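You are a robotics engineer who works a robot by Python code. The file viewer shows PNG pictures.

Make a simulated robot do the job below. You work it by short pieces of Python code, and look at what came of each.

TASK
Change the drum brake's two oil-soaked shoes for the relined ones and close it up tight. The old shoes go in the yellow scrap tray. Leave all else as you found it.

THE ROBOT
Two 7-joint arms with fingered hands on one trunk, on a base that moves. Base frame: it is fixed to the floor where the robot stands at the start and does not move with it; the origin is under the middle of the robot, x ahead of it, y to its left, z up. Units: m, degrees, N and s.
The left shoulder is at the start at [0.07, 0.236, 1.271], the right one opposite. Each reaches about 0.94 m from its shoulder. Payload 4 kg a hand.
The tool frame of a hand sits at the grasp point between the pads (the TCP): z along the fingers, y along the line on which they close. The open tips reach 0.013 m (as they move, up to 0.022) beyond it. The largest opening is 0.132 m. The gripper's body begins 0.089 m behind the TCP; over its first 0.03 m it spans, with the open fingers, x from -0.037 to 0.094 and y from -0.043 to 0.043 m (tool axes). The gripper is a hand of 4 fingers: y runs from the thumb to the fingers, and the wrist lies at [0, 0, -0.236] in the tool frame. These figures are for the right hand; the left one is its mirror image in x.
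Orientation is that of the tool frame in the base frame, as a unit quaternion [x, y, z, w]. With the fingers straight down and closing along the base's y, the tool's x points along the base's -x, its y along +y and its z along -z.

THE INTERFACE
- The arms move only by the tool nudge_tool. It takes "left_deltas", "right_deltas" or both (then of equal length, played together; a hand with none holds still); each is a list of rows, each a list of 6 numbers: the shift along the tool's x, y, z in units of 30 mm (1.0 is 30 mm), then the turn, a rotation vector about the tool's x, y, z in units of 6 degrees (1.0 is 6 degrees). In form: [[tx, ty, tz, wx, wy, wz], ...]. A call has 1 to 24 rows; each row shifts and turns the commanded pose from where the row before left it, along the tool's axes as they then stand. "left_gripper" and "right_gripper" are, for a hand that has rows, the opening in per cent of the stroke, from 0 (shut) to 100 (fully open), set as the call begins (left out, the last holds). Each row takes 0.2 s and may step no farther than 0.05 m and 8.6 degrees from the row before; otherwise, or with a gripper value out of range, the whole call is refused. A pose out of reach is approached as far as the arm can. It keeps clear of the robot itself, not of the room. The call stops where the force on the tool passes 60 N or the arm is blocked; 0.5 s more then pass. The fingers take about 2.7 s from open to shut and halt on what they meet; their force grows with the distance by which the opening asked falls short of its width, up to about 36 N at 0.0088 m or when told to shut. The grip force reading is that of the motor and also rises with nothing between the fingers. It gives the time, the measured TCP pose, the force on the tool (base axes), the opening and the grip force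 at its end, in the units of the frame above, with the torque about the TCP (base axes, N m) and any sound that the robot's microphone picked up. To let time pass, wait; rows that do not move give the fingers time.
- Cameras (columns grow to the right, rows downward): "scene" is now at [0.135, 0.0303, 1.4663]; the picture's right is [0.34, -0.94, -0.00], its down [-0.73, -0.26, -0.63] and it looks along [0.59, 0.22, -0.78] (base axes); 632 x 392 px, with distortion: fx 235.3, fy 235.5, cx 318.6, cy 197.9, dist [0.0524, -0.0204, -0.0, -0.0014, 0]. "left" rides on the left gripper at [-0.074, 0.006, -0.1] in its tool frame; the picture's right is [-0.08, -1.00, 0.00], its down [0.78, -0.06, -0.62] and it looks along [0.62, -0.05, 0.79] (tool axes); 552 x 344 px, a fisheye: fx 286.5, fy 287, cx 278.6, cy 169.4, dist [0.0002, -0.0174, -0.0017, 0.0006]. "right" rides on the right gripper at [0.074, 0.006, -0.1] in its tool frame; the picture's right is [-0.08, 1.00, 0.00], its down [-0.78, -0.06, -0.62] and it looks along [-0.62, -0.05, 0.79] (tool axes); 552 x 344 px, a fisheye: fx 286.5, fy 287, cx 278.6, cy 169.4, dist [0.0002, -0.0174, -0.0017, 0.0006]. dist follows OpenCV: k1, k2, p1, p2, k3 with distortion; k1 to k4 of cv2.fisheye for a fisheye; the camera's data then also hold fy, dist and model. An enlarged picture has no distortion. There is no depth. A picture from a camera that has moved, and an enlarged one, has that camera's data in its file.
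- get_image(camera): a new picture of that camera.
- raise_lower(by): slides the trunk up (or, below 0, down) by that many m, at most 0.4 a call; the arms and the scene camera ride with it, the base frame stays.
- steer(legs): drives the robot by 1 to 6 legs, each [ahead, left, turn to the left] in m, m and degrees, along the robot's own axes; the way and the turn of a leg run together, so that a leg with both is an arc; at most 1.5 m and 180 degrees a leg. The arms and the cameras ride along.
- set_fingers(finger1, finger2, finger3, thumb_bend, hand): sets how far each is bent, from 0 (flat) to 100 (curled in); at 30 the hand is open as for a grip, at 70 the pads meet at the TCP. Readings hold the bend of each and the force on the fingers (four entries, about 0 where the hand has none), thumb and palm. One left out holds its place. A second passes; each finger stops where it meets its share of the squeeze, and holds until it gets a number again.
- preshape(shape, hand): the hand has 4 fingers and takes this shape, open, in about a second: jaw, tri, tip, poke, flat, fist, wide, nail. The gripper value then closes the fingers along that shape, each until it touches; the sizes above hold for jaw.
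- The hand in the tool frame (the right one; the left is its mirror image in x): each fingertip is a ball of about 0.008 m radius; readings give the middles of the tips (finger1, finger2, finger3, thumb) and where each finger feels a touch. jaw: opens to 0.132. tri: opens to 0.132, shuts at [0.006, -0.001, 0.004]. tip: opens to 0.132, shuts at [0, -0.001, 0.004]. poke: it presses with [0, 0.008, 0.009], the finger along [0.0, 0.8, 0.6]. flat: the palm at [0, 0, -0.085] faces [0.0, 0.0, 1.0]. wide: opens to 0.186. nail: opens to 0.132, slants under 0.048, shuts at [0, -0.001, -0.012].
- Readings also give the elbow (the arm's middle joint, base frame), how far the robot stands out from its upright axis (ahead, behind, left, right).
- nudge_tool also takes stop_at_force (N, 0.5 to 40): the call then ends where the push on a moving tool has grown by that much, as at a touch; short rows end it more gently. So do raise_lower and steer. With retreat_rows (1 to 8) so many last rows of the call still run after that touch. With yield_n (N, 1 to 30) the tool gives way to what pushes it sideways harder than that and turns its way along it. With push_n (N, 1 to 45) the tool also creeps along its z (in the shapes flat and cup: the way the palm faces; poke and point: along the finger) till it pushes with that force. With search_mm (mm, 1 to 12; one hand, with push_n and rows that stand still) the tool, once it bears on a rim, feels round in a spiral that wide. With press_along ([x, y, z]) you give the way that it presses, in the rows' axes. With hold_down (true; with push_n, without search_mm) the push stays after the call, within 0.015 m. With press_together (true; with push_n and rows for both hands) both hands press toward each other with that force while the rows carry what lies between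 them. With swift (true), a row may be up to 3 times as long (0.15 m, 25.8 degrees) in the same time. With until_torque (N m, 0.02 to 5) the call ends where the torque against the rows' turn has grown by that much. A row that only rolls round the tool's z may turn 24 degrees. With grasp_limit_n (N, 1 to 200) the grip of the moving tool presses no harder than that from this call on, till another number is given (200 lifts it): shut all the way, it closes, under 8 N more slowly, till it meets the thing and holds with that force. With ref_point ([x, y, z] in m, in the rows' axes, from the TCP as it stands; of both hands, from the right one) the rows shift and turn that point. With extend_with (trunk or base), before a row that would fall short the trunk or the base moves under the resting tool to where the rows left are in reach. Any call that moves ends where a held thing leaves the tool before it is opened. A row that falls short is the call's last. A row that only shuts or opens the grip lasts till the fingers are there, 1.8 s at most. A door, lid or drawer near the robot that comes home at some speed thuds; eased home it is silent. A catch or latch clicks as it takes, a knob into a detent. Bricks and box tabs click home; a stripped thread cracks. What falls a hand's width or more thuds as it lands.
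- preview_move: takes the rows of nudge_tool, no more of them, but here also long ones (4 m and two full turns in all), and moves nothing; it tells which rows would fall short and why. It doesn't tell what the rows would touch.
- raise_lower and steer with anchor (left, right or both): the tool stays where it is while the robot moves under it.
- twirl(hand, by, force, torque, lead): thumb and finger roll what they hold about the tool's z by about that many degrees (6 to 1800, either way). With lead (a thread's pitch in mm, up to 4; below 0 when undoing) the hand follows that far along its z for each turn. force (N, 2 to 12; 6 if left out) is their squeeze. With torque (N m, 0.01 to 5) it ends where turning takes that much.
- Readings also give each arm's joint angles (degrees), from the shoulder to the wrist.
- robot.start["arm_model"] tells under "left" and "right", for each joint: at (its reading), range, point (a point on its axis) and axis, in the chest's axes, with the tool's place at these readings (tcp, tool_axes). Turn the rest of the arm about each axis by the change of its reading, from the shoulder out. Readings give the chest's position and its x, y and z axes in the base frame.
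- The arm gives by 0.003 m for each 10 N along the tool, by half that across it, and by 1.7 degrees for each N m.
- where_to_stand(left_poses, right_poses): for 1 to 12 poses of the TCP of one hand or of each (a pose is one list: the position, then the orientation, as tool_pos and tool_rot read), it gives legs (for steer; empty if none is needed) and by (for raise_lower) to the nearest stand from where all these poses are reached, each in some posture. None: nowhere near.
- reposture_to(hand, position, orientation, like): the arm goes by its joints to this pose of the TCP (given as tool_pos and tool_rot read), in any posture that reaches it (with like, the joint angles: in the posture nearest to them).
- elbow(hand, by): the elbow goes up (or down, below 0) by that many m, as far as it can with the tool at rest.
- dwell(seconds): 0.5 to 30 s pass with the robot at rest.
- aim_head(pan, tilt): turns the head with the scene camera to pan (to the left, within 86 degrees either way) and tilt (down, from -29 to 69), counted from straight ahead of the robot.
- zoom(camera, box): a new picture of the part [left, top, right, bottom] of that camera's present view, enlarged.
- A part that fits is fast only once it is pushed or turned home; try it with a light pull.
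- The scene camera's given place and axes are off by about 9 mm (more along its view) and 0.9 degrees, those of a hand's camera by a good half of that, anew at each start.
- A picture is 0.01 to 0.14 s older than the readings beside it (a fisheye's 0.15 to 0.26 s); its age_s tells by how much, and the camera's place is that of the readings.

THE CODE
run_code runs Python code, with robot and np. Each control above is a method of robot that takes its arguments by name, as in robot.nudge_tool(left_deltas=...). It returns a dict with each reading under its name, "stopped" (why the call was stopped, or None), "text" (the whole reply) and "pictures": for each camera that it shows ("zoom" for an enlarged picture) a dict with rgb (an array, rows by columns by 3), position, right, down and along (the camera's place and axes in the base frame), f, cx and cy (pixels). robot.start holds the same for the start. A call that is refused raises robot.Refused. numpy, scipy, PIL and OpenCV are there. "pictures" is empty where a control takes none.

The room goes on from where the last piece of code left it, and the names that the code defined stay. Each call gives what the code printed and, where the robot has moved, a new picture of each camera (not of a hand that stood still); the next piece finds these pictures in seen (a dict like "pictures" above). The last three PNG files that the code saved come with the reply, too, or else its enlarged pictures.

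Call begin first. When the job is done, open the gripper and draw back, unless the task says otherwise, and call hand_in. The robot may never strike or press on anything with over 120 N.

Request:
begin()

```text
The code runs in /workdir/runs/start0.
time: 0.0
left_tool_pos: [0.5404, 0.4011, 1.1738]
left_tool_rot: [0.0, 1.0, -0.001, 0.0]
left_wrist_force: [-0.1, 0.6, 0.3]
left_moment: [-0.01, -0.01, 0.04]
left_finger_gap: 0.1319
left_grip_force: 0.1
left_shape: jaw
left_bend: [30.0, 30.0, 30.0, 30.0]
left_finger forces: [0.1, 0.0, 0.1, 0.0, 0.0, 0.0]
left_fingertips: [[-0.0236, 0.074, 0.0045], [0.0002, 0.0737, 0.0051], [0.0232, 0.0743, 0.0051], [-0.0001, -0.0765, 0.0037]]
left_joint angles: [-27.4, 146.3, 20.2, 91.0, -66.0, 47.1, -143.9]
left_elbow: [0.2325, 0.4159, 1.5182]
right_tool_pos: [0.5415, -0.0664, 1.0846]
right_tool_rot: [0.0, 1.0, -0.001, -0.001]
right_wrist_force: [0.6, -0.5, 0.3]
right_moment: [-0.02, 0.0, 0.0]
right_finger_gap: 0.1321
right_grip_force: 0.0
right_shape: jaw
right_bend: [30.0, 30.0, 30.0, 30.0]
right_finger forces: [0.1, 0.0, 0.1, 0.0, 0.0, 0.0]
right_fingertips: [[0.0226, 0.0742, 0.0047], [0.0006, 0.0735, 0.0044], [-0.0228, 0.0736, 0.0056], [0.0004, -0.0744, 0.004]]
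right_joint angles: [115.4, 17.4, -103.9, 91.1, -83.7, 23.9, 72.1]
right_elbow: [0.3803, -0.3101, 1.4114]
trunk travel left (down, up): [-0.75, 0.19]
robot x, y, heading: [-0.001, -0.0006, 0.1]
stands out: [0.64, 0.288, 0.5, 0.381]
chest position: [0.0047, 0.002, 1.27]
chest axes: [[1.0, 0.0, -0.0037], [0.0, 1.0, -0.001], [0.0037, 0.001, 1.0]]
head pan, tilt: [19.9, 50.6]
at 0 s; pictures: scene, right, left
```

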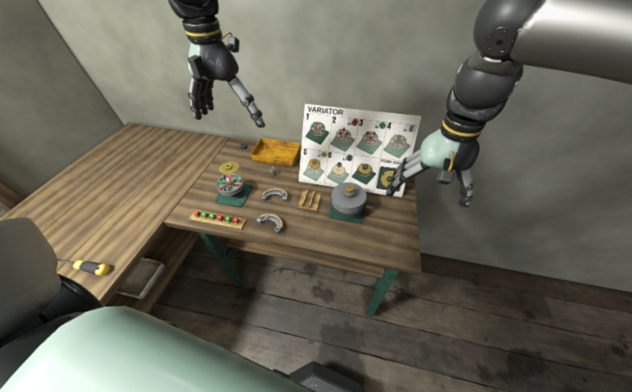

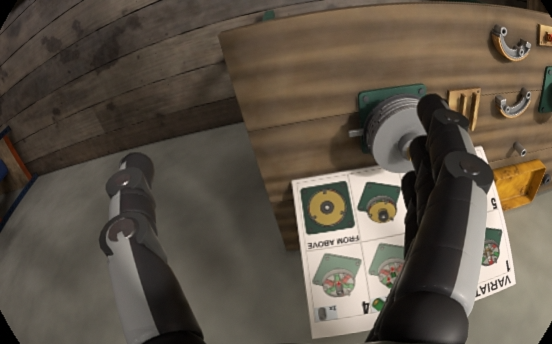

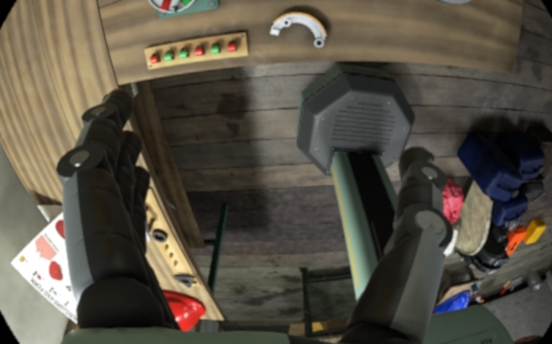

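```python
print(robot.start.keys())
for k,v in robot.start['pictures'].items():
    print(k,{a:(b if a!='rgb' else b.shape) for a,b in v.items()})
z=robot.zoom(camera='scene',box=[180,90,440,250])
z=robot.zoom(camera='scene',box=[290,165,390,230])
z=robot.zoom(camera='right',box=[330,70,490,180])
print({a:(b if a!='rgb' else b.shape) for a,b in z['pictures']['zoom'].items()})
```

```text
dict_keys(['stopped', 'text', 'time', 'left_tool_pos', 'left_tool_rot', 'left_wrist_force', 'left_moment', 'left_finger_gap', 'left_grip_force', 'left_shape', 'left_bend', 'left_finger forces', 'left_fingertips', 'left_joint angles', 'left_elbow', 'right_tool_pos', 'right_tool_rot', 'right_wrist_force', 'right_moment', 'right_finger_gap', 'right_grip_force', 'right_shape', 'right_bend', 'right_finger forces', 'right_fingertips', 'right_joint angles', 'right_elbow', 'trunk travel left (down, up)', 'robot x, y, heading', 'stands out', 'chest position', 'chest axes', 'head pan, tilt', 'pictures', 'arm_model'])
scene {'position': array([0.135 , 0.0303, 1.4663]), 'right': array([ 3.408e-01, -9.401e-01, -3.000e-04]), 'down': array([-0.7289, -0.264 , -0.6317]), 'along': array([ 0.5938,  0.2155, -0.7752]), 'f': 235.3, 'cx': 318.6, 'cy': 197.9, 'fy': 235.5, 'dist': array([ 0.0524, -0.0204, -0.    , -0.0014,  0.    ]), 'model': 'radial', 'age_s': 0.034, 'rgb': (392, 632, 3)}
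right {'position': array([ 0.4661, -0.0605,  1.1848]), 'right': array([ 7.850e-02,  9.969e-01, -4.000e-04]), 'down': array([ 0.786 , -0.0617,  0.6151]), 'along': array([ 0.6132, -0.0487, -0.7884]), 'f': 286.5, 'cx': 278.6, 'cy': 169.4, 'fy': 287.0, 'dist': array([ 0.0002, -0.0174, -0.0017,  0.0006]), 'model': 'fisheye', 'age_s': 0.179, 'rgb': (344, 552, 3)}
left {'position': array([0.6147, 0.4068, 1.273 ]), 'right': array([ 7.900e-02, -9.969e-01,  3.000e-04]), 'down': array([-0.784 , -0.0619,  0.6176]), 'along': array([-0.6158, -0.049 , -0.7864]), 'f': 286.5, 'cx': 278.6, 'cy': 169.4, 'fy': 287.0, 'dist': array([ 0.0002, -0.0174, -0.0017,  0.0006]), 'model': 'fisheye', 'age_s': 0.203, 'rgb': (344, 552, 3)}
{'position': array([ 0.4661, -0.0605,  1.1848]), 'right': array([ 7.850e-02,  9.969e-01, -4.000e-04]), 'down': array([ 0.786 , -0.0617,  0.6151]), 'along': array([ 0.6132, -0.0487, -0.7884]), 'f': 696.8, 'cx': -126.8, 'cy': 419.1, 'age_s': 0.179, 'rgb': (552, 552, 3)}
at 0 s; pictures: 002_zoom.png, 003_zoom.png, 004_zoom.png
```

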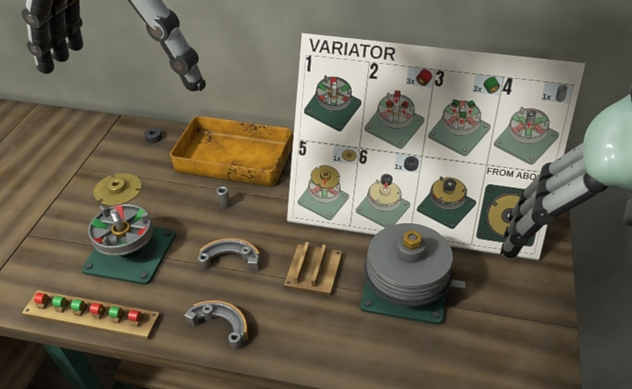

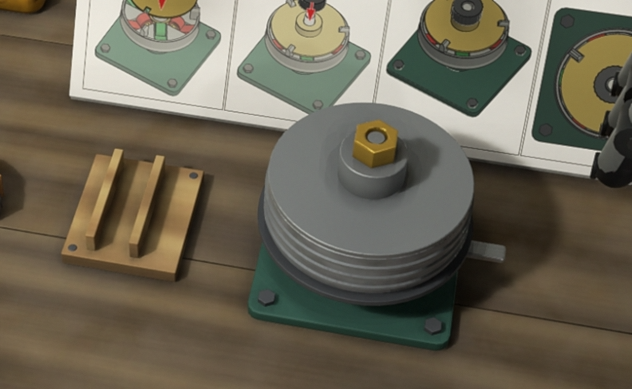

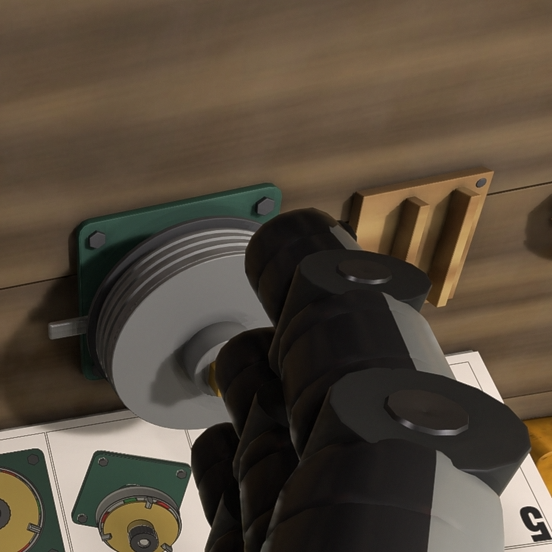

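```python
z=robot.zoom(camera='scene',box=[240,180,320,240])
z=robot.zoom(camera='left',box=[250,0,350,70])
z=robot.zoom(camera='right',box=[440,10,550,130])
print(robot.start['arm_model'])
```

```text
{'left': {'at': [-27.39, 146.3, 20.25, 90.99, -66.04, 47.11, -143.92], 'range': [[-66.0, 170.0], [-23.0, 147.0], [-147.0, 147.0], [2.0, 144.0], [-84.0, 84.0], [-115.0, 115.0], [-172.0, 172.0]], 'point': [[0.0652, 0.161, 0.0007], [0.0652, 0.2342, 0.0008], [0.1048, 0.292, 0.078], [0.2262, 0.4176, 0.25], [0.4951, 0.3516, 0.1972], [0.5293, 0.3982, 0.1441], [0.5297, 0.3982, 0.0891]], 'axis': [[0.0, -1.0, -0.001], [0.8896, 0.0005, -0.4566], [-0.3799, -0.5541, -0.7407], [0.0702, 0.7812, -0.6203], [-0.3959, -0.549, -0.7361], [-0.8082, 0.5889, -0.0045], [-0.0067, -0.0014, 1.0]], 'slides': [False, False, False, False, False, False, False], 'tcp': [0.5309, 0.3985, -0.0922], 'tool_axes': [[-1.0, -0.0001, -0.0067], [-0.0001, 1.0, 0.0014], [0.0067, 0.0014, -1.0]]}, 'right': {'at': [115.38, 17.42, -103.87, 91.11, -83.72, 23.87, 72.08], 'range': [[-66.0, 170.0], [-23.0, 147.0], [-147.0, 147.0], [2.0, 144.0], [-84.0, 84.0], [-115.0, 115.0], [-172.0, 172.0]], 'point': [[0.0652, -0.1636, 0.0004], [0.0652, -0.2368, 0.0003], [0.1549, -0.268, 0.0432], [0.3756, -0.3118, 0.1405], [0.5006, -0.0595, 0.126], [0.5313, -0.0693, 0.0544], [0.5316, -0.0693, -0.0006]], 'axis': [[0.0, -1.0, -0.001], [0.4319, 0.0009, -0.9019], [0.8606, -0.2997, 0.4118], [-0.3546, 0.2278, 0.9068], [0.8675, -0.2817, 0.41], [0.308, 0.9514, 0.0022], [0.0062, 0.0003, -1.0]], 'slides': [False, False, False, False, False, False, False], 'tcp': [0.5327, -0.0692, -0.1819], 'tool_axes': [[-1.0, 0.0004, -0.0062], [0.0004, 1.0, 0.0003], [0.0062, 0.0003, -1.0]]}}
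at 0 s; pictures: 005_zoom.png, 006_zoom.png, 007_zoom.png
```

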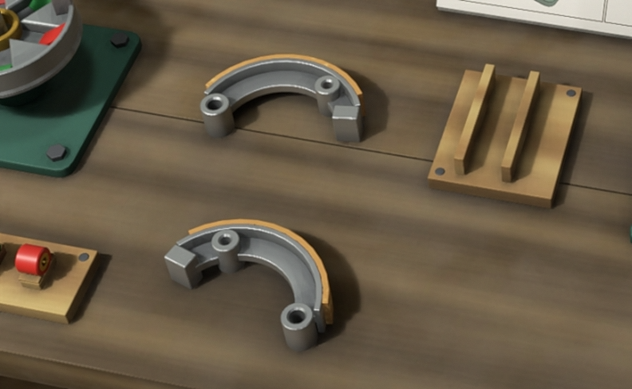

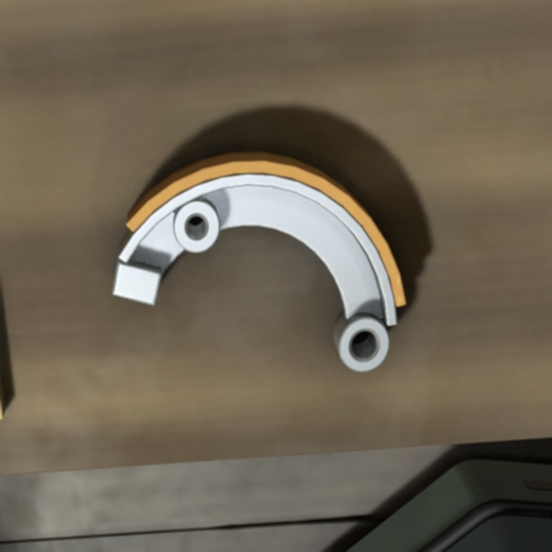

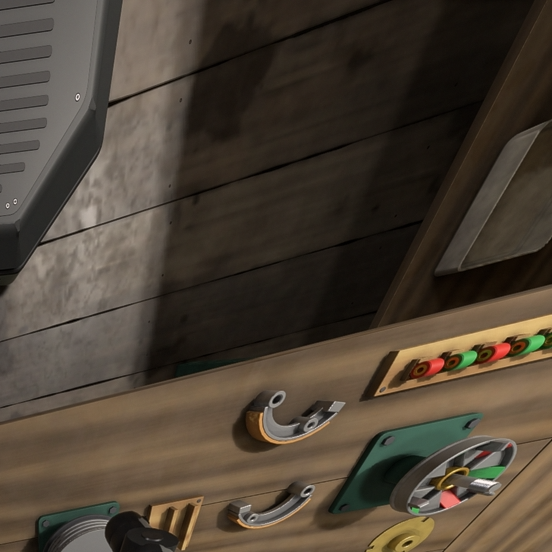

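```python
import cv2, json
from PIL import Image, ImageDraw
from scipy.spatial.transform import Rotation as Rot
np.set_printoptions(precision=4,suppress=True)
def ray(p,u,v):
    f=p['f']; fy=p.get('fy',f)
    K=np.array([[f,0,p['cx']],[0,fy,p['cy']],[0,0,1.]])
    pt=np.array([[[u,v]]],float)
    m=p.get('model')
    if m=='fisheye': x,y=cv2.fisheye.undistortPoints(pt,K,np.array(p['dist'],float))[0,0]
    elif m=='radial': x,y=cv2.undistortPoints(pt,K,np.array(p['dist'],float))[0,0]
    else: x,y=(u-p['cx'])/f,(v-p['cy'])/fy
    d=np.array(p['along'])+x*np.array(p['right'])+y*np.array(p['down'])
    return np.array(p['position'],float),d/np.linalg.norm(d)
def proj(p,X):
    X=np.atleast_2d(np.array(X,float))-np.array(p['position'])
    c=np.stack([X@np.array(p['right']),X@np.array(p['down']),X@np.array(p['along'])],1)
    f=p['f']; fy=p.get('fy',f)
    K=np.array([[f,0,p['cx']],[0,fy,p['cy']],[0,0,1.]])
    m=p.get('model')
    if m=='fisheye': uv=cv2.fisheye.projectPoints(c[None],np.zeros(3),np.zeros(3),K,np.array(p['dist'],float))[0][0]
    elif m=='radial': uv=cv2.projectPoints(c,np.zeros(3),np.zeros(3),K,np.array(p['dist'],float))[0][:,0]
    else: uv=np.stack([c[:,0]/c[:,2]*f+p['cx'],c[:,1]/c[:,2]*fy+p['cy']],1)
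    return uv[0] if len(uv)==1 else uv
def onz(p,u,v,z):
    o,d=ray(p,u,v); return o+d*(z-o[2])/d[2]
def tri(*obs):
    A=np.zeros((3,3));b=np.zeros(3);rs=[]
    for p,u,v in obs:
        o,d=ray(p,u,v);M=np.eye(3)-np.outer(d,d);A+=M;b+=M@o;rs.append((o,d))
    X=np.linalg.solve(A,b)
    return X,[round(float(np.linalg.norm(np.cross(X-o,d))),4) for o,d in rs]
S=robot.start['pictures']
zs=robot.zoom(camera='scene',box=[240,180,320,240])['pictures']['zoom']
zl=robot.zoom(camera='left',box=[250,0,350,70])['pictures']['zoom']
zr=robot.zoom(camera='right',box=[440,10,550,130])['pictures']['zoom']
print('eye A',tri((zs,297,316),(zl,363,345),(zr,275,399)))
print('sock A',tri((zs,226,240),(zl,196,225),(zr,313,419)))
print('eye B',tri((zs,215,103),(zr,305,492)))
zs2=robot.zoom(camera='scene',box=[290,165,390,230])['pictures']['zoom']
zr2=robot.zoom(camera='right',box=[330,70,490,180])['pictures']['zoom']
print('bolt FL',tri((zs2,267,297),(zr2,265,206)))
print('bolt FR',tri((zs2,433,325),(zr2,97,240)))
print('rest screw',tri((zs2,72,247),(zr2,481,183)))
print('lever',tri((zs2,504,250),(zr2,50,330)))
```

```text
eye A (array([0.5071, 0.3241, 0.7599]), [0.0117, 0.0027, 0.0126])
sock A (array([0.5369, 0.3849, 0.7599]), [0.0113, 0.002, 0.0103])
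eye B (array([0.6281, 0.4352, 0.7617]), [0.0132, 0.0132])
bolt FL (array([0.638 , 0.1637, 0.7526]), [0.0137, 0.0137])
bolt FR (array([0.6572, 0.0632, 0.7446]), [0.0136, 0.0136])
rest screw (array([0.6329, 0.2917, 0.7534]), [0.0136, 0.0136])
lever (array([0.7069, 0.0324, 0.7725]), [0.0124, 0.0124])
at 0 s; pictures: 010_zoom.png, 011_zoom.png, 012_zoom.png
```

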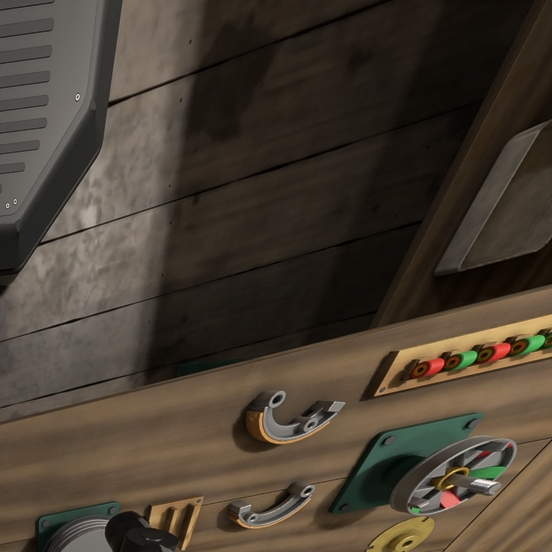

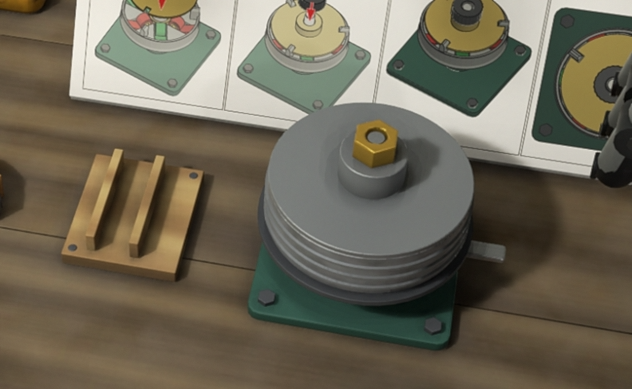

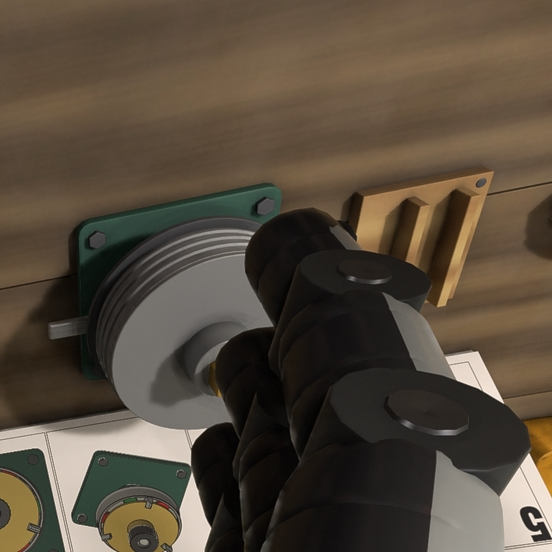

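```python
def save(img,name):
    Image.fromarray(np.asarray(img).astype(np.uint8)).save(name)
for nm,(u,v) in dict(trayFL=(251,157),trayFR=(294,165),trayBL=(261,139),trayBR=(300,143),posterBL=(299,182),posterBR=(401,198),edgeL=(166,224),edgeR=(421,272),backR=(414,185)).items():
    print(nm,onz(S['scene'],u,v,0.74))
r=robot.aim_head(pan=80,tilt=45)
a=robot.get_image(camera='scene')['pictures']['scene']; save(a['rgb'],'a.png')
r=robot.aim_head(pan=-60,tilt=40)
a=robot.get_image(camera='scene')['pictures']['scene']; save(a['rgb'],'b.png')
r=robot.aim_head(pan=15,tilt=50)
```

```text
trayFL [0.8136 0.6074 0.74  ]
trayFR [0.8326 0.4007 0.74  ]
trayBL [0.9481 0.6289 0.74  ]
trayBR [0.9861 0.4358 0.74  ]
posterBL [0.7444 0.3392 0.74  ]
posterBR [ 0.802  -0.0749  0.74  ]
edgeL [0.3916 0.7052 0.74  ]
edgeR [ 0.5191 -0.1724  0.74  ]
backR [ 0.8905 -0.1156  0.74  ]
at 6 s; pictures: scene, a.png, b.png
```

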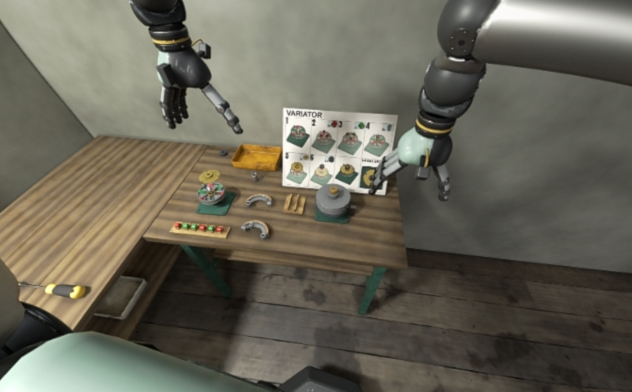

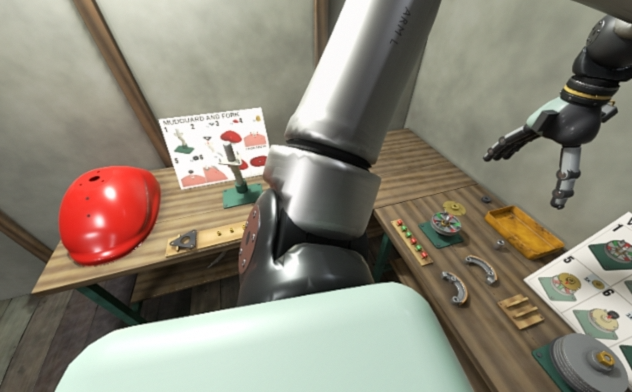

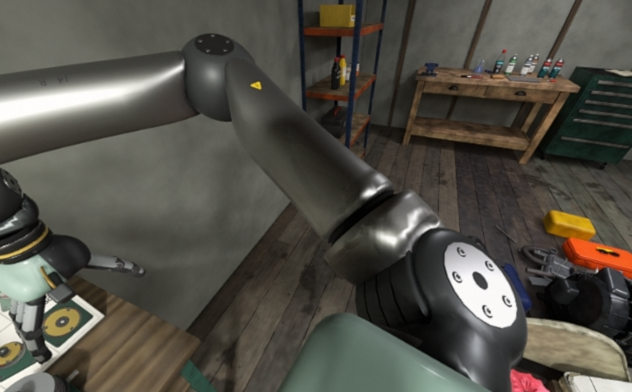

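```python
sc=seen['scene']
print('legL',onz(sc,226,296,0),'legR',onz(sc,363,314,0))
print('left bench edge',onz(sc,143,238,0.74),onz(sc,70,330,0.74))
for uv in [(298,150),(302,90),(335,63),(395,75),(414,115),(408,155)]:
    print('base',onz(S['left'],*uv,0.15),onz(S['left'],*uv,0.3))
robot.aim_head(pan=15,tilt=69)
z=robot.zoom(camera='scene',box=[130,100,450,330])
from scipy.spatial.transform import Rotation as Rot
def Rdown(yaw):
    # fingers down; yaw = turn about base z from the start pose (tool y along +y)
    return Rot.from_euler('z',yaw,degrees=True)*Rot.from_quat([0,1,0,0])
def P(p,yaw): return list(map(float,p))+list(map(float,Rdown(yaw).as_quat()))
print(robot.where_to_stand(right_poses=[P([0.69,0.11,0.85],0),P([0.69,0.11,0.95],0),P([0.53,0.36,0.75],0),P([0.64,0.39,0.75],0),P([0.86,0.48,0.80],0)])['text'])
```

```text
legL [0.4402 0.6745 0.    ] legR [ 0.5505 -0.1286  0.    ]
left bench edge [0.3918 0.7171 0.74  ] [0.1066 0.7021 0.74  ]
base [-0.1409  0.2542  0.15  ] [-0.04    0.2746  0.3   ]
base [0.1642 0.2724 0.15  ] [0.2243 0.2904 0.3   ]
base [0.2984 0.1523 0.15  ] [0.3407 0.1863 0.3   ]
base [ 0.2861 -0.1196  0.15  ] [ 0.33   -0.0493  0.3   ]
base [ 0.1094 -0.2726  0.15  ] [ 0.1769 -0.1818  0.3   ]
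base [-0.1185 -0.3195  0.15  ] [-0.0205 -0.2225  0.3   ]
legs: [[0.3, 0.375, 0.0], [0.0, 0.0, 15.0]]
by: 0.0
at 7 s; pictures: scene, 020_zoom.png
```

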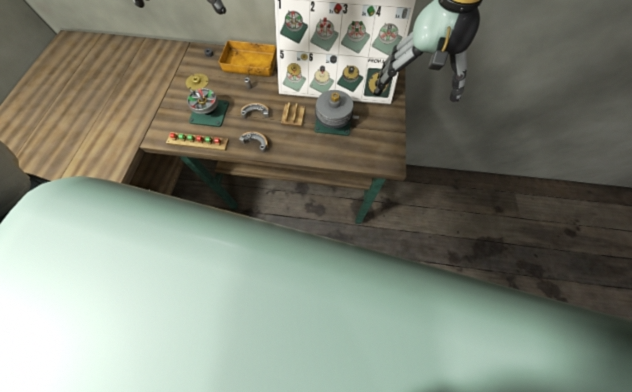

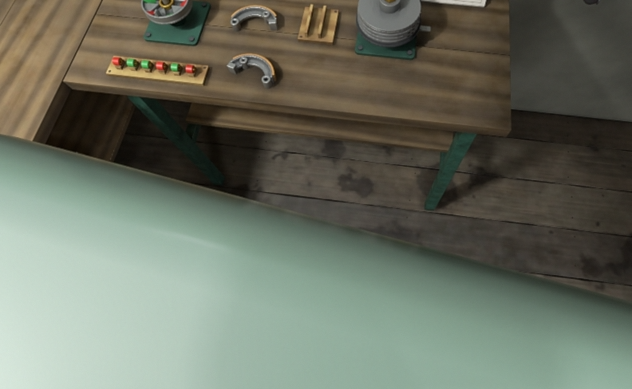

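```python
robot.aim_head(pan=0,tilt=52)
r=robot.steer(legs=[[0.0,0.24,0],[0.14,0,0],[0,0,8]])
print(r['text'])
```

```text
time: 12.7
left_tool_pos: [0.6184, 0.7114, 1.1722]
left_tool_rot: [-0.07, 0.998, -0.001, -0.001]
left_wrist_force: [-0.5, 0.6, 1.1]
left_moment: [-0.01, -0.02, 0.04]
left_finger_gap: 0.1319
left_grip_force: 0.2
left_shape: jaw
left_bend: [30.0, 30.0, 30.0, 30.0]
left_finger forces: [0.0, 0.1, 0.0, 0.0, 0.1, 0.0]
left_fingertips: [[-0.0236, 0.074, 0.0045], [0.0002, 0.0737, 0.0051], [0.0232, 0.0743, 0.0051], [-0.0001, -0.0765, 0.0037]]
left_joint angles: [-27.5, 146.3, 20.2, 90.9, -66.0, 47.2, -144.0]
left_elbow: [0.3116, 0.6865, 1.5186]
right_tool_pos: [0.6846, 0.2481, 1.0844]
right_tool_rot: [-0.069, 0.998, -0.002, -0.001]
right_wrist_force: [0.1, 0.4, -0.1]
right_moment: [0.01, 0.02, 0.01]
right_finger_gap: 0.1321
right_grip_force: 0.0
right_shape: jaw
right_bend: [30.0, 30.0, 30.0, 30.0]
right_finger forces: [0.1, 0.0, 0.0, 0.1, 0.0, 0.1]
right_fingertips: [[0.0226, 0.0742, 0.0047], [0.0006, 0.0735, 0.0044], [-0.0228, 0.0736, 0.0056], [0.0004, -0.0744, 0.004]]
right_joint angles: [115.4, 17.3, -103.9, 90.9, -83.8, 24.0, 71.9]
right_elbow: [0.562, -0.0125, 1.4109]
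trunk travel left (down, up): [-0.75, 0.19]
robot x, y, heading: [0.1387, 0.2385, 8.0]
stands out: [0.64, 0.288, 0.501, 0.379]
chest position: [0.1442, 0.2408, 1.2692]
chest axes: [[0.9904, 0.1383, -0.0038], [-0.1383, 0.9904, -0.0017], [0.0035, 0.0022, 1.0]]
head pan, tilt: [0.0, 52.1]
at 13 s; pictures: scene, right, left
```

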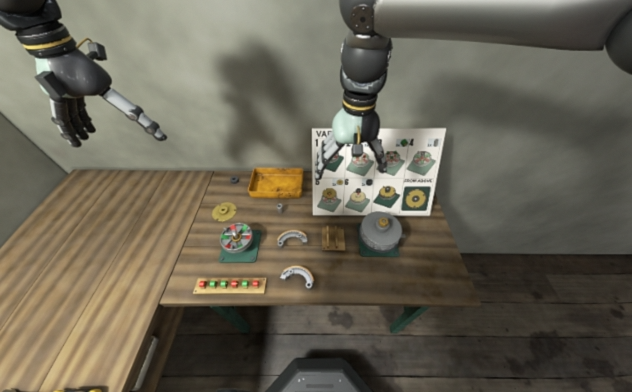

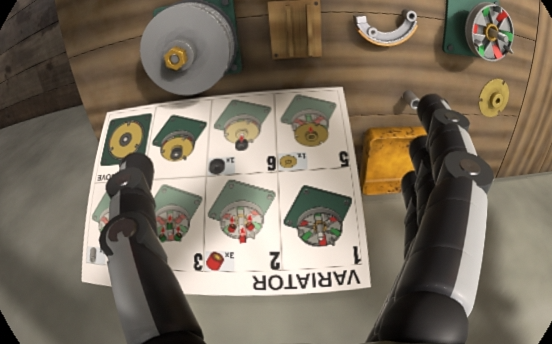

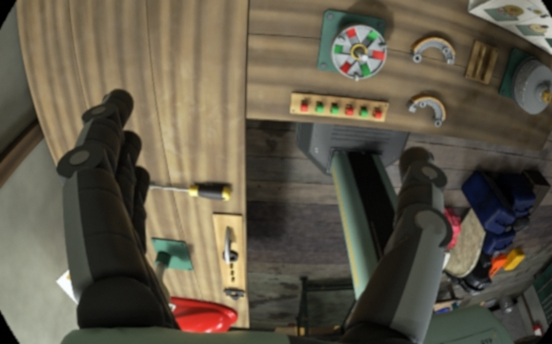

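```python
last=dict(r)
def upd(r):
    global last
    if isinstance(r,dict) and 'right_tool_pos' in r: last=dict(r)
    return r
def pose(h): return np.array(last[h+'_tool_pos'],float),Rot.from_quat(last[h+'_tool_rot'])
def yaw_of(R):
    y=R.apply([0,1,0]); return np.degrees(np.arctan2(-y[0],y[1]))
def rows_between(p0,R0,p1,R1,step=0.03,astep=7.,nmin=1):
    d=np.array(p1)-p0; rv=(R0.inv()*R1).as_rotvec()
    n=int(max(nmin,np.ceil(np.linalg.norm(d)/step),np.ceil(np.degrees(np.linalg.norm(rv))/astep)))
    rows=[];R=R0
    for i in range(n):
        t=R.inv().apply(d/n)/0.03
        rows.append([float(x) for x in list(t)+list(np.degrees(rv/n)/6)])
        R=R*Rot.from_rotvec(rv/n)
    return rows
def st(h='right',r=None):
    r=r or last
    p=np.array(r[h+'_tool_pos']);R=Rot.from_quat(r[h+'_tool_rot'])
    print(f"t={r['time']} {h} pos {p} yaw {yaw_of(R):.1f} zax {R.apply([0,0,1]).round(3)} F {r[h+'_wrist_force']} M {r[h+'_moment']} gap {r[h+'_finger_gap']} grip {r[h+'_grip_force']} J {r[h+'_joint angles']} stopped {r['stopped']}", r.get('sound',''))
def nudge(h,rows,grip=None,**kw):
    a={h+'_deltas':rows}
    if grip is not None: a[h+'_gripper']=grip
    return upd(robot.nudge_tool(**a,**kw))
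def goto(h,p=None,R=None,step=0.03,astep=7.,grip=None,check=True,quiet=False,**kw):
    p0,R0=pose(h)
    if p is None: p=p0
    if R is None: R=R0
    if not isinstance(R,Rot): R=Rdown(R)
    rows=rows_between(p0,R0,np.array(p,float),R,step,astep)
    for i in range(0,len(rows),24):
        r=nudge(h,rows[i:i+24],grip=grip,**kw)
        if r['stopped']: break
    if not quiet: st(h)
    e=np.linalg.norm(pose(h)[0]-np.array(p))
    if check and (e>0.004 or r['stopped']): print('!! off by',round(e,4),r['stopped'])
    return r
def prev(h,p,R):
    p0,R0=pose(h)
    if not isinstance(R,Rot): R=Rdown(R)
    rows=rows_between(p0,R0,np.array(p,float),R,0.06,14)
    print(robot.preview_move(**{h+'_deltas':rows})['text'])
def zoom(cam,box): return robot.zoom(camera=cam,box=[float(b) for b in box])['pictures']['zoom']
def img(cam): return robot.get_image(camera=cam)['pictures'][cam]
prev('right',[0.66,0.11,0.98],8)
prev('right',[0.69,0.11,0.85],8)
prev('right',[0.53,0.36,0.76],8)
prev('right',[0.64,0.39,0.76],8)
```

```text
every row is in reach
right fingertips at the last pose, as now bent (base frame): [[0.626, 0.178, 0.976], [0.649, 0.181, 0.976], [0.672, 0.185, 0.976], [0.67, 0.034, 0.977]]
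every row is in reach
right fingertips at the last pose, as now bent (base frame): [[0.656, 0.178, 0.846], [0.679, 0.182, 0.846], [0.702, 0.185, 0.846], [0.7, 0.034, 0.847]]
every row is in reach
right fingertips at the last pose, as now bent (base frame): [[0.496, 0.429, 0.756], [0.519, 0.432, 0.756], [0.542, 0.435, 0.756], [0.54, 0.284, 0.757]]
every row is in reach
right fingertips at the last pose, as now bent (base frame): [[0.606, 0.459, 0.757], [0.629, 0.462, 0.757], [0.652, 0.465, 0.757], [0.65, 0.315, 0.757]]
at 13 s; pictures: scene
```

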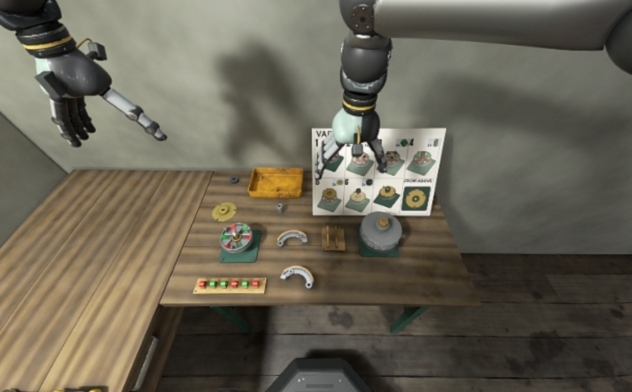

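```python
import time,pickle
VIEWS=[]
def zat(cam,X,half=30,base=None):
    b=base or img(cam)
    u,v=proj(b,X); H,W=b['rgb'].shape[:2]
    u=min(max(u,half),W-half); v=min(max(v,half),H-half)
    return zoom(cam,[u-half,v-half,u+half,v+half])
def grab(h='right'):
    b=img(h)
    zs=[]
    for (x0,y0) in [(x,y) for x in (20,150,280,400) for y in (0,110,214)]:
        zs.append(zoom(h,[x0,y0,x0+130,y0+130]))
    V=dict(h=h,p=pose(h)[0],R=pose(h)[1],full=b,zs=zs); VIEWS.append(V); return V
grab()
goto('right',[0.62,0.13,1.08],8)
goto('right',[0.62,0.13,0.97],8)
t=time.time();V=grab();print(time.time()-t)
z=zat('right',[0.69,0.11,0.82],80); save(z['rgb'],'a.png')
```

```text
t=14.7 right pos [0.6178 0.1275 1.0808] yaw 7.9 zax [ 0.  0. -1.] F [0.0, -1.1, 0.1] M [0.02, 0.02, -0.02] gap 0.1321 grip 0.0 J [129.8, 37.1, -117.0, 119.5, -73.3, 26.1, 78.8] stopped None 
t=16.0 right pos [0.6208 0.128  0.9678] yaw 7.9 zax [-0.002 -0.    -1.   ] F [0.3, 0.1, 0.2] M [0.04, -0.02, 0.0] gap 0.1321 grip 0.1 J [117.6, 35.1, -123.2, 119.0, -65.0, 11.7, 80.0] stopped None 
23.285539865493774
at 16 s; pictures: scene, right, a.png
```

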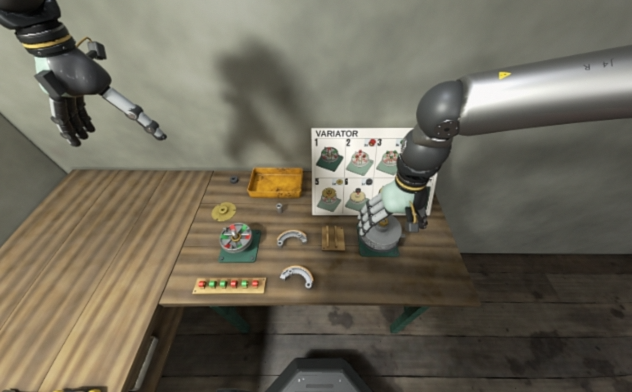

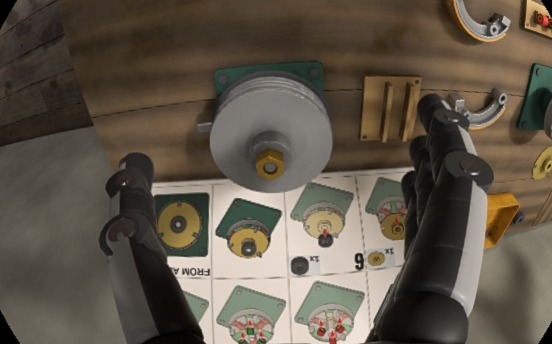

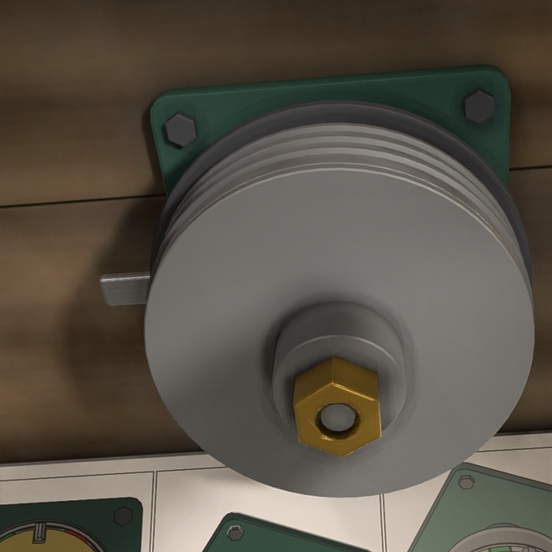

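```python
def Rt(yaw,pitch=0,roll=0):
    # pitch>0: fingertips swing toward the tool's +x (camera then looks more straight down)
    return Rdown(yaw)*Rot.from_euler('y',pitch,degrees=True)*Rot.from_euler('x',roll,degrees=True)
for p,R in [([0.62,0.22,0.97],Rt(-40)),([0.60,0.33,0.93],Rt(-70)),([0.60,0.30,0.93],Rt(0,25)),([0.60,0.20,0.97],Rt(55)),([0.64,0.12,0.97],Rt(90))]:
    prev('right',p,R)
```

```text
every row is in reach
right fingertips at the last pose, as now bent (base frame): [[0.65, 0.294, 0.967], [0.668, 0.279, 0.967], [0.685, 0.264, 0.967], [0.572, 0.165, 0.968]]
every row is in reach
right fingertips at the last pose, as now bent (base frame): [[0.662, 0.379, 0.928], [0.669, 0.358, 0.928], [0.677, 0.336, 0.928], [0.53, 0.306, 0.928]]
every row is in reach
right fingertips at the last pose, as now bent (base frame): [[0.577, 0.376, 0.938], [0.598, 0.376, 0.928], [0.618, 0.376, 0.918], [0.599, 0.227, 0.929]]
every row is in reach
right fingertips at the last pose, as now bent (base frame): [[0.526, 0.226, 0.967], [0.539, 0.245, 0.967], [0.553, 0.264, 0.967], [0.662, 0.16, 0.968]]
every row is in reach
right fingertips at the last pose, as now bent (base frame): [[0.567, 0.099, 0.967], [0.567, 0.122, 0.967], [0.566, 0.145, 0.967], [0.716, 0.123, 0.969]]
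at 16 s; pictures: scene
```

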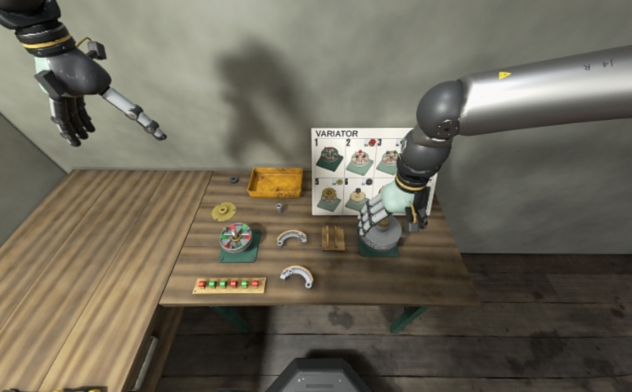

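```python
ims=[]
for p,R in [([0.62,0.22,0.97],Rt(-40)),([0.62,0.33,0.94],Rt(-70)),([0.62,0.32,0.93],Rt(0,20))]:
    goto('right',p,R); upd(robot.dwell(seconds=0.6)); V=grab(); ims.append(V['full']['rgb'])
save(np.vstack(ims),'a.png')
```

```text
t=17.9 right pos [0.6186 0.2225 0.9715] yaw -39.9 zax [ 0.002 -0.001 -1.   ] F [-0.2, 0.6, -0.5] M [0.0, 0.01, 0.02] gap 0.1321 grip 0.1 J [111.7, 22.0, -114.2, 111.0, -68.3, 12.9, 135.1] stopped None 
t=19.9 right pos [0.6208 0.3295 0.9411] yaw -70.3 zax [ 0.002  0.003 -1.   ] F [-0.2, -0.4, -0.1] M [-0.04, 0.0, 0.0] gap 0.1321 grip 0.0 J [103.1, 6.0, -109.5, 94.8, -70.6, 11.0, 166.7] stopped None 
t=23.1 right pos [0.6216 0.3187 0.9302] yaw -0.0 zax [-0.341  0.    -0.94 ] F [-0.1, 0.4, -0.3] M [-0.02, -0.02, 0.0] gap 0.1321 grip 0.2 J [105.6, 0.9, -123.7, 78.8, -61.0, 41.2, 86.3] stopped None
at 24 s; pictures: scene, right, a.png
```

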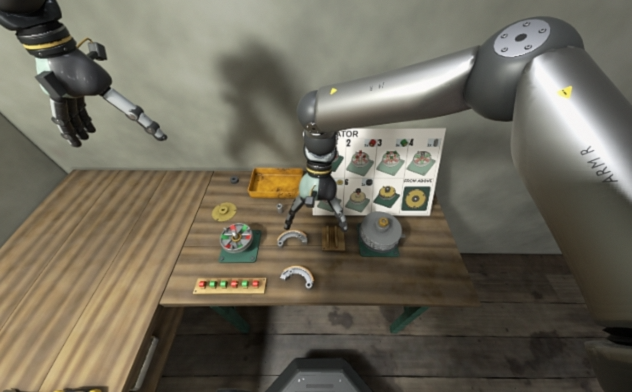

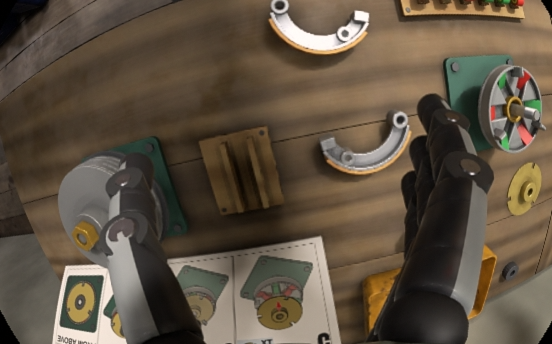

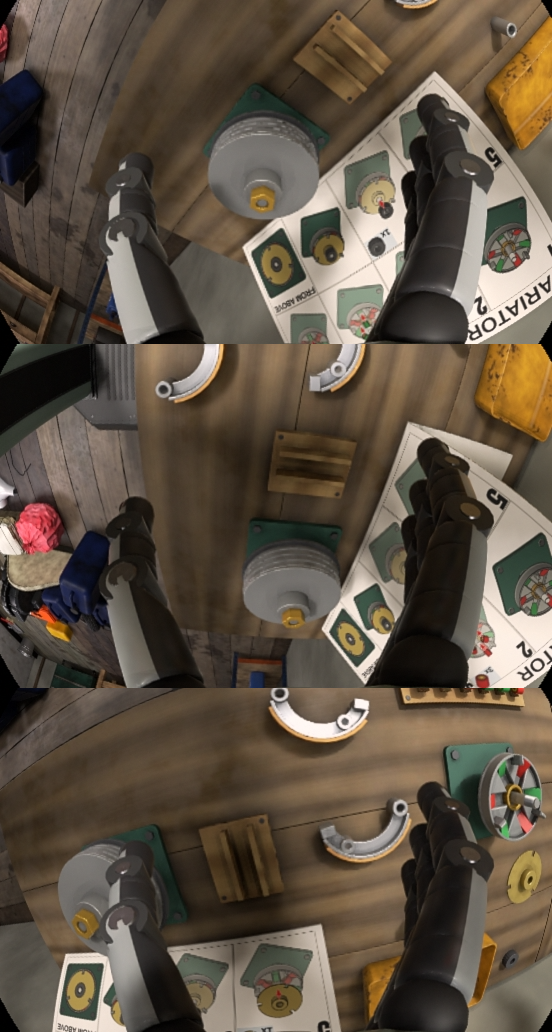

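```python
ims=[]
for p,R in [([0.61,0.22,0.97],Rt(50)),([0.64,0.12,0.97],Rt(85)),([0.66,0.14,0.97],Rt(15,20))]:
    goto('right',p,R); upd(robot.dwell(seconds=0.6)); V=grab(); ims.append(V['full']['rgb'])
save(np.vstack(ims),'a.png')
```

```text
t=25.7 right pos [0.6081 0.219  0.9701] yaw 50.0 zax [-0.001  0.002 -1.   ] F [-0.1, -0.7, 0.7] M [0.03, 0.01, 0.03] gap 0.1321 grip 0.0 J [122.2, 17.1, -127.9, 115.0, -53.0, 16.9, 51.1] stopped None 
t=27.9 right pos [0.642  0.1189 0.9695] yaw 85.5 zax [-0.003  0.006 -1.   ] F [1.2, -0.4, 0.3] M [0.03, -0.03, -0.02] gap 0.1321 grip 0.2 J [118.9, 35.1, -125.9, 115.5, -63.4, 13.3, -1.4] stopped None 
t=31.0 right pos [0.6623 0.1438 0.9695] yaw 15.3 zax [-0.331 -0.098 -0.939] F [0.0, 0.0, -0.6] M [0.0, 0.0, -0.01] gap 0.1321 grip 0.0 J [112.0, 18.5, -127.7, 86.6, -73.9, 39.1, 53.1] stopped None 
!! off by 0.0045 None
at 32 s; pictures: scene, right, a.png
```

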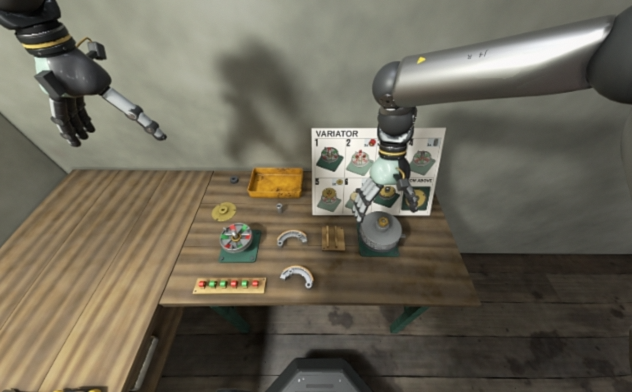

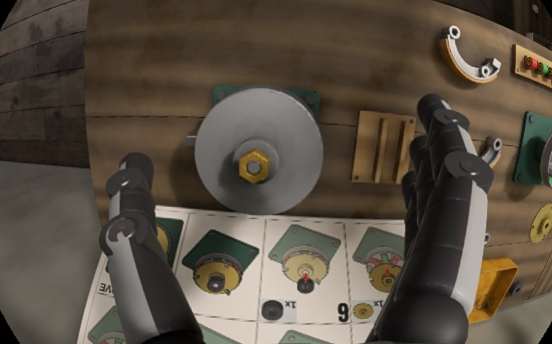

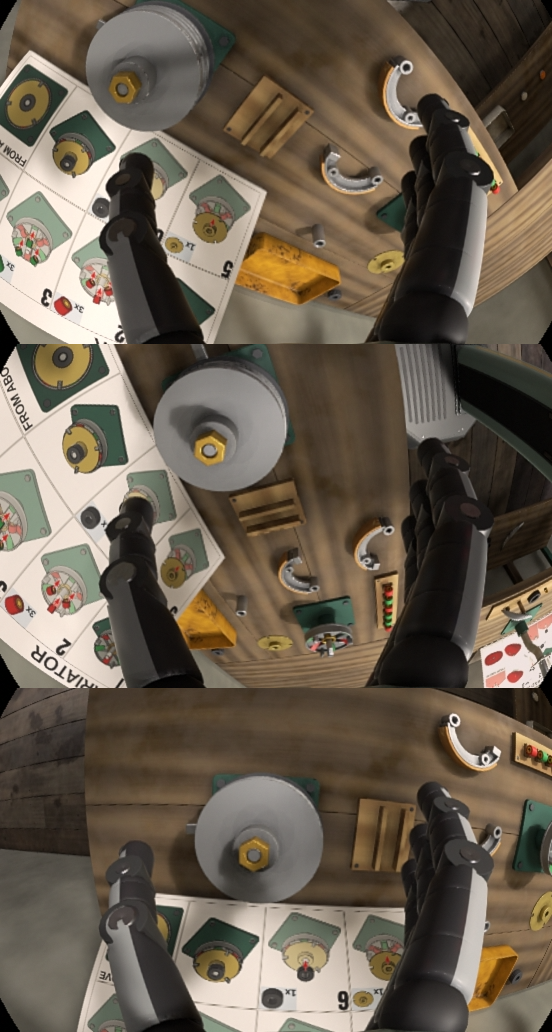

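```python
from scipy.optimize import least_squares
sift=cv2.SIFT_create(contrastThreshold=0.02)
def camR(p): 
    M=np.stack([p['right'],p['down'],p['along']],1); U,_,Vt=np.linalg.svd(M); return U@Vt
def feats(V):
    D=[];C=[]
    for z in V['zs']:
        g=cv2.cvtColor(z['rgb'].astype(np.uint8),cv2.COLOR_RGB2GRAY)
        k,d=sift.detectAndCompute(g,None)
        if d is None: continue
        uv=np.array([q.pt for q in k]); sz=np.array([q.size for q in k])
        m=sz<25
        c=np.stack([(uv[:,0]-z['cx'])/z['f'],(uv[:,1]-z['cy'])/z['f'],np.ones(len(uv))],1)
        c=c@camR(z).T@camR(V['full'])
        c/=np.linalg.norm(c,axis=1)[:,None]
        D.append(d[m]);C.append(c[m])
    V['D']=np.vstack(D);V['C']=np.vstack(C)
    V['D']=np.sqrt(V['D']/V['D'].sum(1,keepdims=True)).astype(np.float32)
for V in VIEWS: feats(V); print(len(V['C']),V['full']['position'],V['R'].inv().apply(V['full']['position']-V['p']))
def rr(o1,d1,o2,d2):
    n=np.cross(d1,d2); nn=np.linalg.norm(n,axis=1); b=o2-o1
    dist=(n@b)/nn
    t1=np.einsum('ij,ij->i',np.cross(b,d2),n)/nn**2; t2=np.einsum('ij,ij->i',np.cross(b,d1),n)/nn**2
    return dist,t1,t2
bf=cv2.BFMatcher()
def pairs_of(VS):
    PAIRS=[]
    for i in range(len(VS)):
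        for j in range(i+1,len(VS)):
            A,B=VS[i],VS[j]
            ms=bf.knnMatch(A['D'],B['D'],k=2)
            g=np.array([(m.queryIdx,m.trainIdx) for m,n in ms if m.distance<0.8*n.distance])
            if len(g)==0: continue
            c1,c2=A['C'][g[:,0]],B['C'][g[:,1]]
            d1=c1@camR(A['full']).T; d2=c2@camR(B['full']).T
            dist,t1,t2=rr(A['full']['position'],d1,B['full']['position'],d2)
            X=A['full']['position']+d1*t1[:,None]
            ok=(abs(dist)<0.015)&(t1>0.17)&(t2>0.17)&(X[:,2]>0.7)&(X[:,2]<1.05)&(X[:,0]<1.0)&(np.einsum('ij,ij->i',c1,c2)<0.9999)
            if ok.sum()>5: PAIRS.append((i,j,c1[ok],c2[ok]))
    return PAIRS
PAIRS=pairs_of(VIEWS)
print([(i,j,len(a)) for i,j,a,b in PAIRS])
def campose(V,x,e=None):
    Rc=camR(V['full']); o=V['full']['position']+Rc@x[:3]; Rn=Rc@Rot.from_rotvec(x[3:6]).as_matrix()
    if e is not None: o=o+e[:3]; Rn=Rot.from_rotvec(e[3:]).as_matrix()@Rn
    return o,Rn
def res(x,VS,PAIRS,free=False):
    out=[]
    cp=[campose(V,x,x[6+6*k:12+6*k] if free else None) for k,V in enumerate(VS)]
    for i,j,c1,c2 in PAIRS:
        d,t1,t2=rr(cp[i][0],c1@cp[i][1].T,cp[j][0],c2@cp[j][1].T)
        out.append(d/np.sqrt(t1**2+t2**2)/0.001*min(1,np.sqrt(40/len(c1))))
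    if free: out.append((x[6:].reshape(-1,6)/np.array([.0004]*3+[.001]*3)).ravel())
    return np.concatenate(out)
s=least_squares(res,np.zeros(6),args=(VIEWS,PAIRS),loss='soft_l1',x_scale=0.01)
s=least_squares(res,s.x,args=(VIEWS,PAIRS),loss='cauchy',x_scale=0.01)
print(s.x[:3],np.degrees(s.x[3:]),np.median(abs(s.fun)),np.median(abs(res(np.zeros(6),VIEWS,PAIRS))))
s2=least_squares(res,np.r_[s.x,np.zeros(6*len(VIEWS))],args=(VIEWS,PAIRS,True),loss='cauchy',x_scale=0.01)
print(s2.x[:3],np.degrees(s2.x[3:6]),np.median(abs(s2.fun)))
print(s2.x[6:].reshape(-1,6)*np.array([1000]*3+[57.3]*3))
```

```text
4054 [0.6105 0.2442 1.185 ] [ 0.0742  0.0059 -0.1005]
3084 [0.5473 0.1258 1.0674] [ 0.0733  0.0079 -0.0995]
3963 [0.5665 0.2762 1.0711] [ 0.0744  0.0079 -0.0998]
4116 [0.6006 0.4016 1.041 ] [ 0.0737  0.0054 -0.0997]
2918 [0.5862 0.3262 1.0494] [ 0.074   0.0072 -0.0998]
3741 [0.5552 0.169  1.0705] [ 0.073   0.0081 -0.1001]
4284 [0.6283 0.0467 1.0696] [ 0.0722  0.006  -0.0988]
2340 [0.6262 0.1419 1.0887] [ 0.0739  0.0074 -0.1003]
[(0, 1, 581), (0, 2, 415), (0, 3, 193), (0, 4, 255), (0, 5, 496), (0, 6, 287), (0, 7, 351), (1, 2, 364), (1, 3, 75), (1, 4, 169), (1, 5, 340), (1, 6, 339), (1, 7, 470), (2, 3, 348), (2, 4, 132), (2, 5, 225), (2, 6, 121), (2, 7, 250), (3, 4, 89), (3, 5, 82), (3, 6, 25), (3, 7, 30), (4, 5, 196), (4, 6, 111), (4, 7, 174), (5, 6, 553), (5, 7, 305), (6, 7, 325)]
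[-0.0033 -0.0036 -0.0062] [0.0244 0.5707 0.132 ] 0.35713487329185806 1.3093870314975886
[-0.0022 -0.0019 -0.0076] [0.0708 0.4757 0.126 ] 0.074215045516127
[[-0.0206 -0.138  -0.1075  0.0265  0.0027 -0.0672]
 [ 0.1561  0.414   2.8664 -0.0236  0.2036 -0.085 ]
 [-1.4978 -0.0252 -1.5793  0.0169 -0.2749 -0.0097]
 [ 0.0232  0.059  -0.0356 -0.0764 -0.0205  0.0964]
 [-0.0123  0.4062  0.0261  0.0336  0.0417  0.0245]
 [ 2.1798 -0.223   0.5696 -0.0085  0.1571 -0.0247]
 [-0.1481  0.0481  0.1969  0.0786 -0.0352  0.0771]
 [ 0.0335 -0.5843 -0.4829 -0.0748 -0.0109  0.0168]]
at 32 s; pictures: none, as the robot has not moved
```

```python
for V in VIEWS:
    Rc=camR(V['full']); 
    print(V['R'].inv().apply(V['full']['position']-V['p'])*1000, np.degrees((V['R'].inv()*Rot.from_matrix(Rc)).as_rotvec()), V['full']['age_s'], np.ptp([z['position'] for z in V['zs']],axis=0))
for k in range(3):
    r=upd(robot.dwell(seconds=0.5)); b=img('right'); print(r['right_tool_pos'],r['right_tool_rot'],b['position'],r['chest position'],r['robot x, y, heading'])
for k in range(4):
    r=nudge('right',[[0,0,0.1*(-1)**k,0,0,0]]); b=img('right'); p,R=pose('right'); print(r['right_tool_pos'],r['right_tool_rot'],b['position'],R.inv().apply(b['position']-p),r['chest position'],r['robot x, y, heading'])
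```

```text
[  74.1599    5.9475 -100.4555] [-28.9448 -31.2418  90.541 ] 0.172 [0. 0. 0.]
[ 73.3019   7.9496 -99.4529] [-28.795  -31.3403  90.4932] 0.185 [0. 0. 0.]
[ 74.3564   7.9354 -99.8347] [-28.9186 -31.3836  90.6904] 0.159 [0. 0. 0.]
[ 73.6676   5.4038 -99.7216] [-28.9021 -31.2432  90.8273] 0.165 [0. 0. 0.]
[ 74.0116   7.1671 -99.7901] [-28.8489 -31.3361  90.6097] 0.174 [0. 0. 0.]
[  73.0473    8.072  -100.0533] [-29.0669 -31.0744  90.5249] 0.182 [0. 0. 0.]
[ 72.2382   5.9895 -98.8039] [-28.8934 -31.2209  90.6897] 0.188 [0. 0. 0.]
[  73.8979    7.3516 -100.3292] [-28.9254 -31.0765  90.7316] 0.164 [0. 0. 0.]
[0.6619, 0.1433, 0.9691] [-0.131, 0.976, -0.026, -0.173] [0.6261 0.1418 1.0887] [0.1449, 0.2406, 1.2684] [0.1387, 0.2385, 8.0]
[0.6619, 0.1433, 0.9691] [-0.131, 0.976, -0.026, -0.173] [0.6261 0.1418 1.0887] [0.1449, 0.2406, 1.2684] [0.1387, 0.2385, 8.0]
[0.6619, 0.1433, 0.9691] [-0.131, 0.976, -0.026, -0.173] [0.6261 0.1418 1.0887] [0.1449, 0.2406, 1.2684] [0.1387, 0.2385, 8.0]
[0.6607, 0.1433, 0.9668] [-0.131, 0.976, -0.026, -0.173] [0.625  0.1399 1.0852] [ 0.074   0.0055 -0.099 ] [0.1449, 0.2405, 1.2684] [0.1387, 0.2385, 8.0]
[0.6607, 0.1416, 0.97] [-0.131, 0.976, -0.026, -0.173] [0.6265 0.1397 1.0875] [ 0.0719  0.0066 -0.0988] [0.1448, 0.2406, 1.2684] [0.1387, 0.2385, 8.0]
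[0.6597, 0.143, 0.9661] [-0.131, 0.976, -0.026, -0.173] [0.6255 0.1415 1.0843] [ 0.0721  0.007  -0.0995] [0.145, 0.2405, 1.2684] [0.1387, 0.2385, 8.0]
[0.6623, 0.1429, 0.9677] [-0.131, 0.976, -0.026, -0.173] [0.6271 0.1401 1.0872] [ 0.0737  0.006  -0.1003] [0.1449, 0.2406, 1.2684] [0.1387, 0.2385, 8.0]
at 35 s; pictures: scene
```

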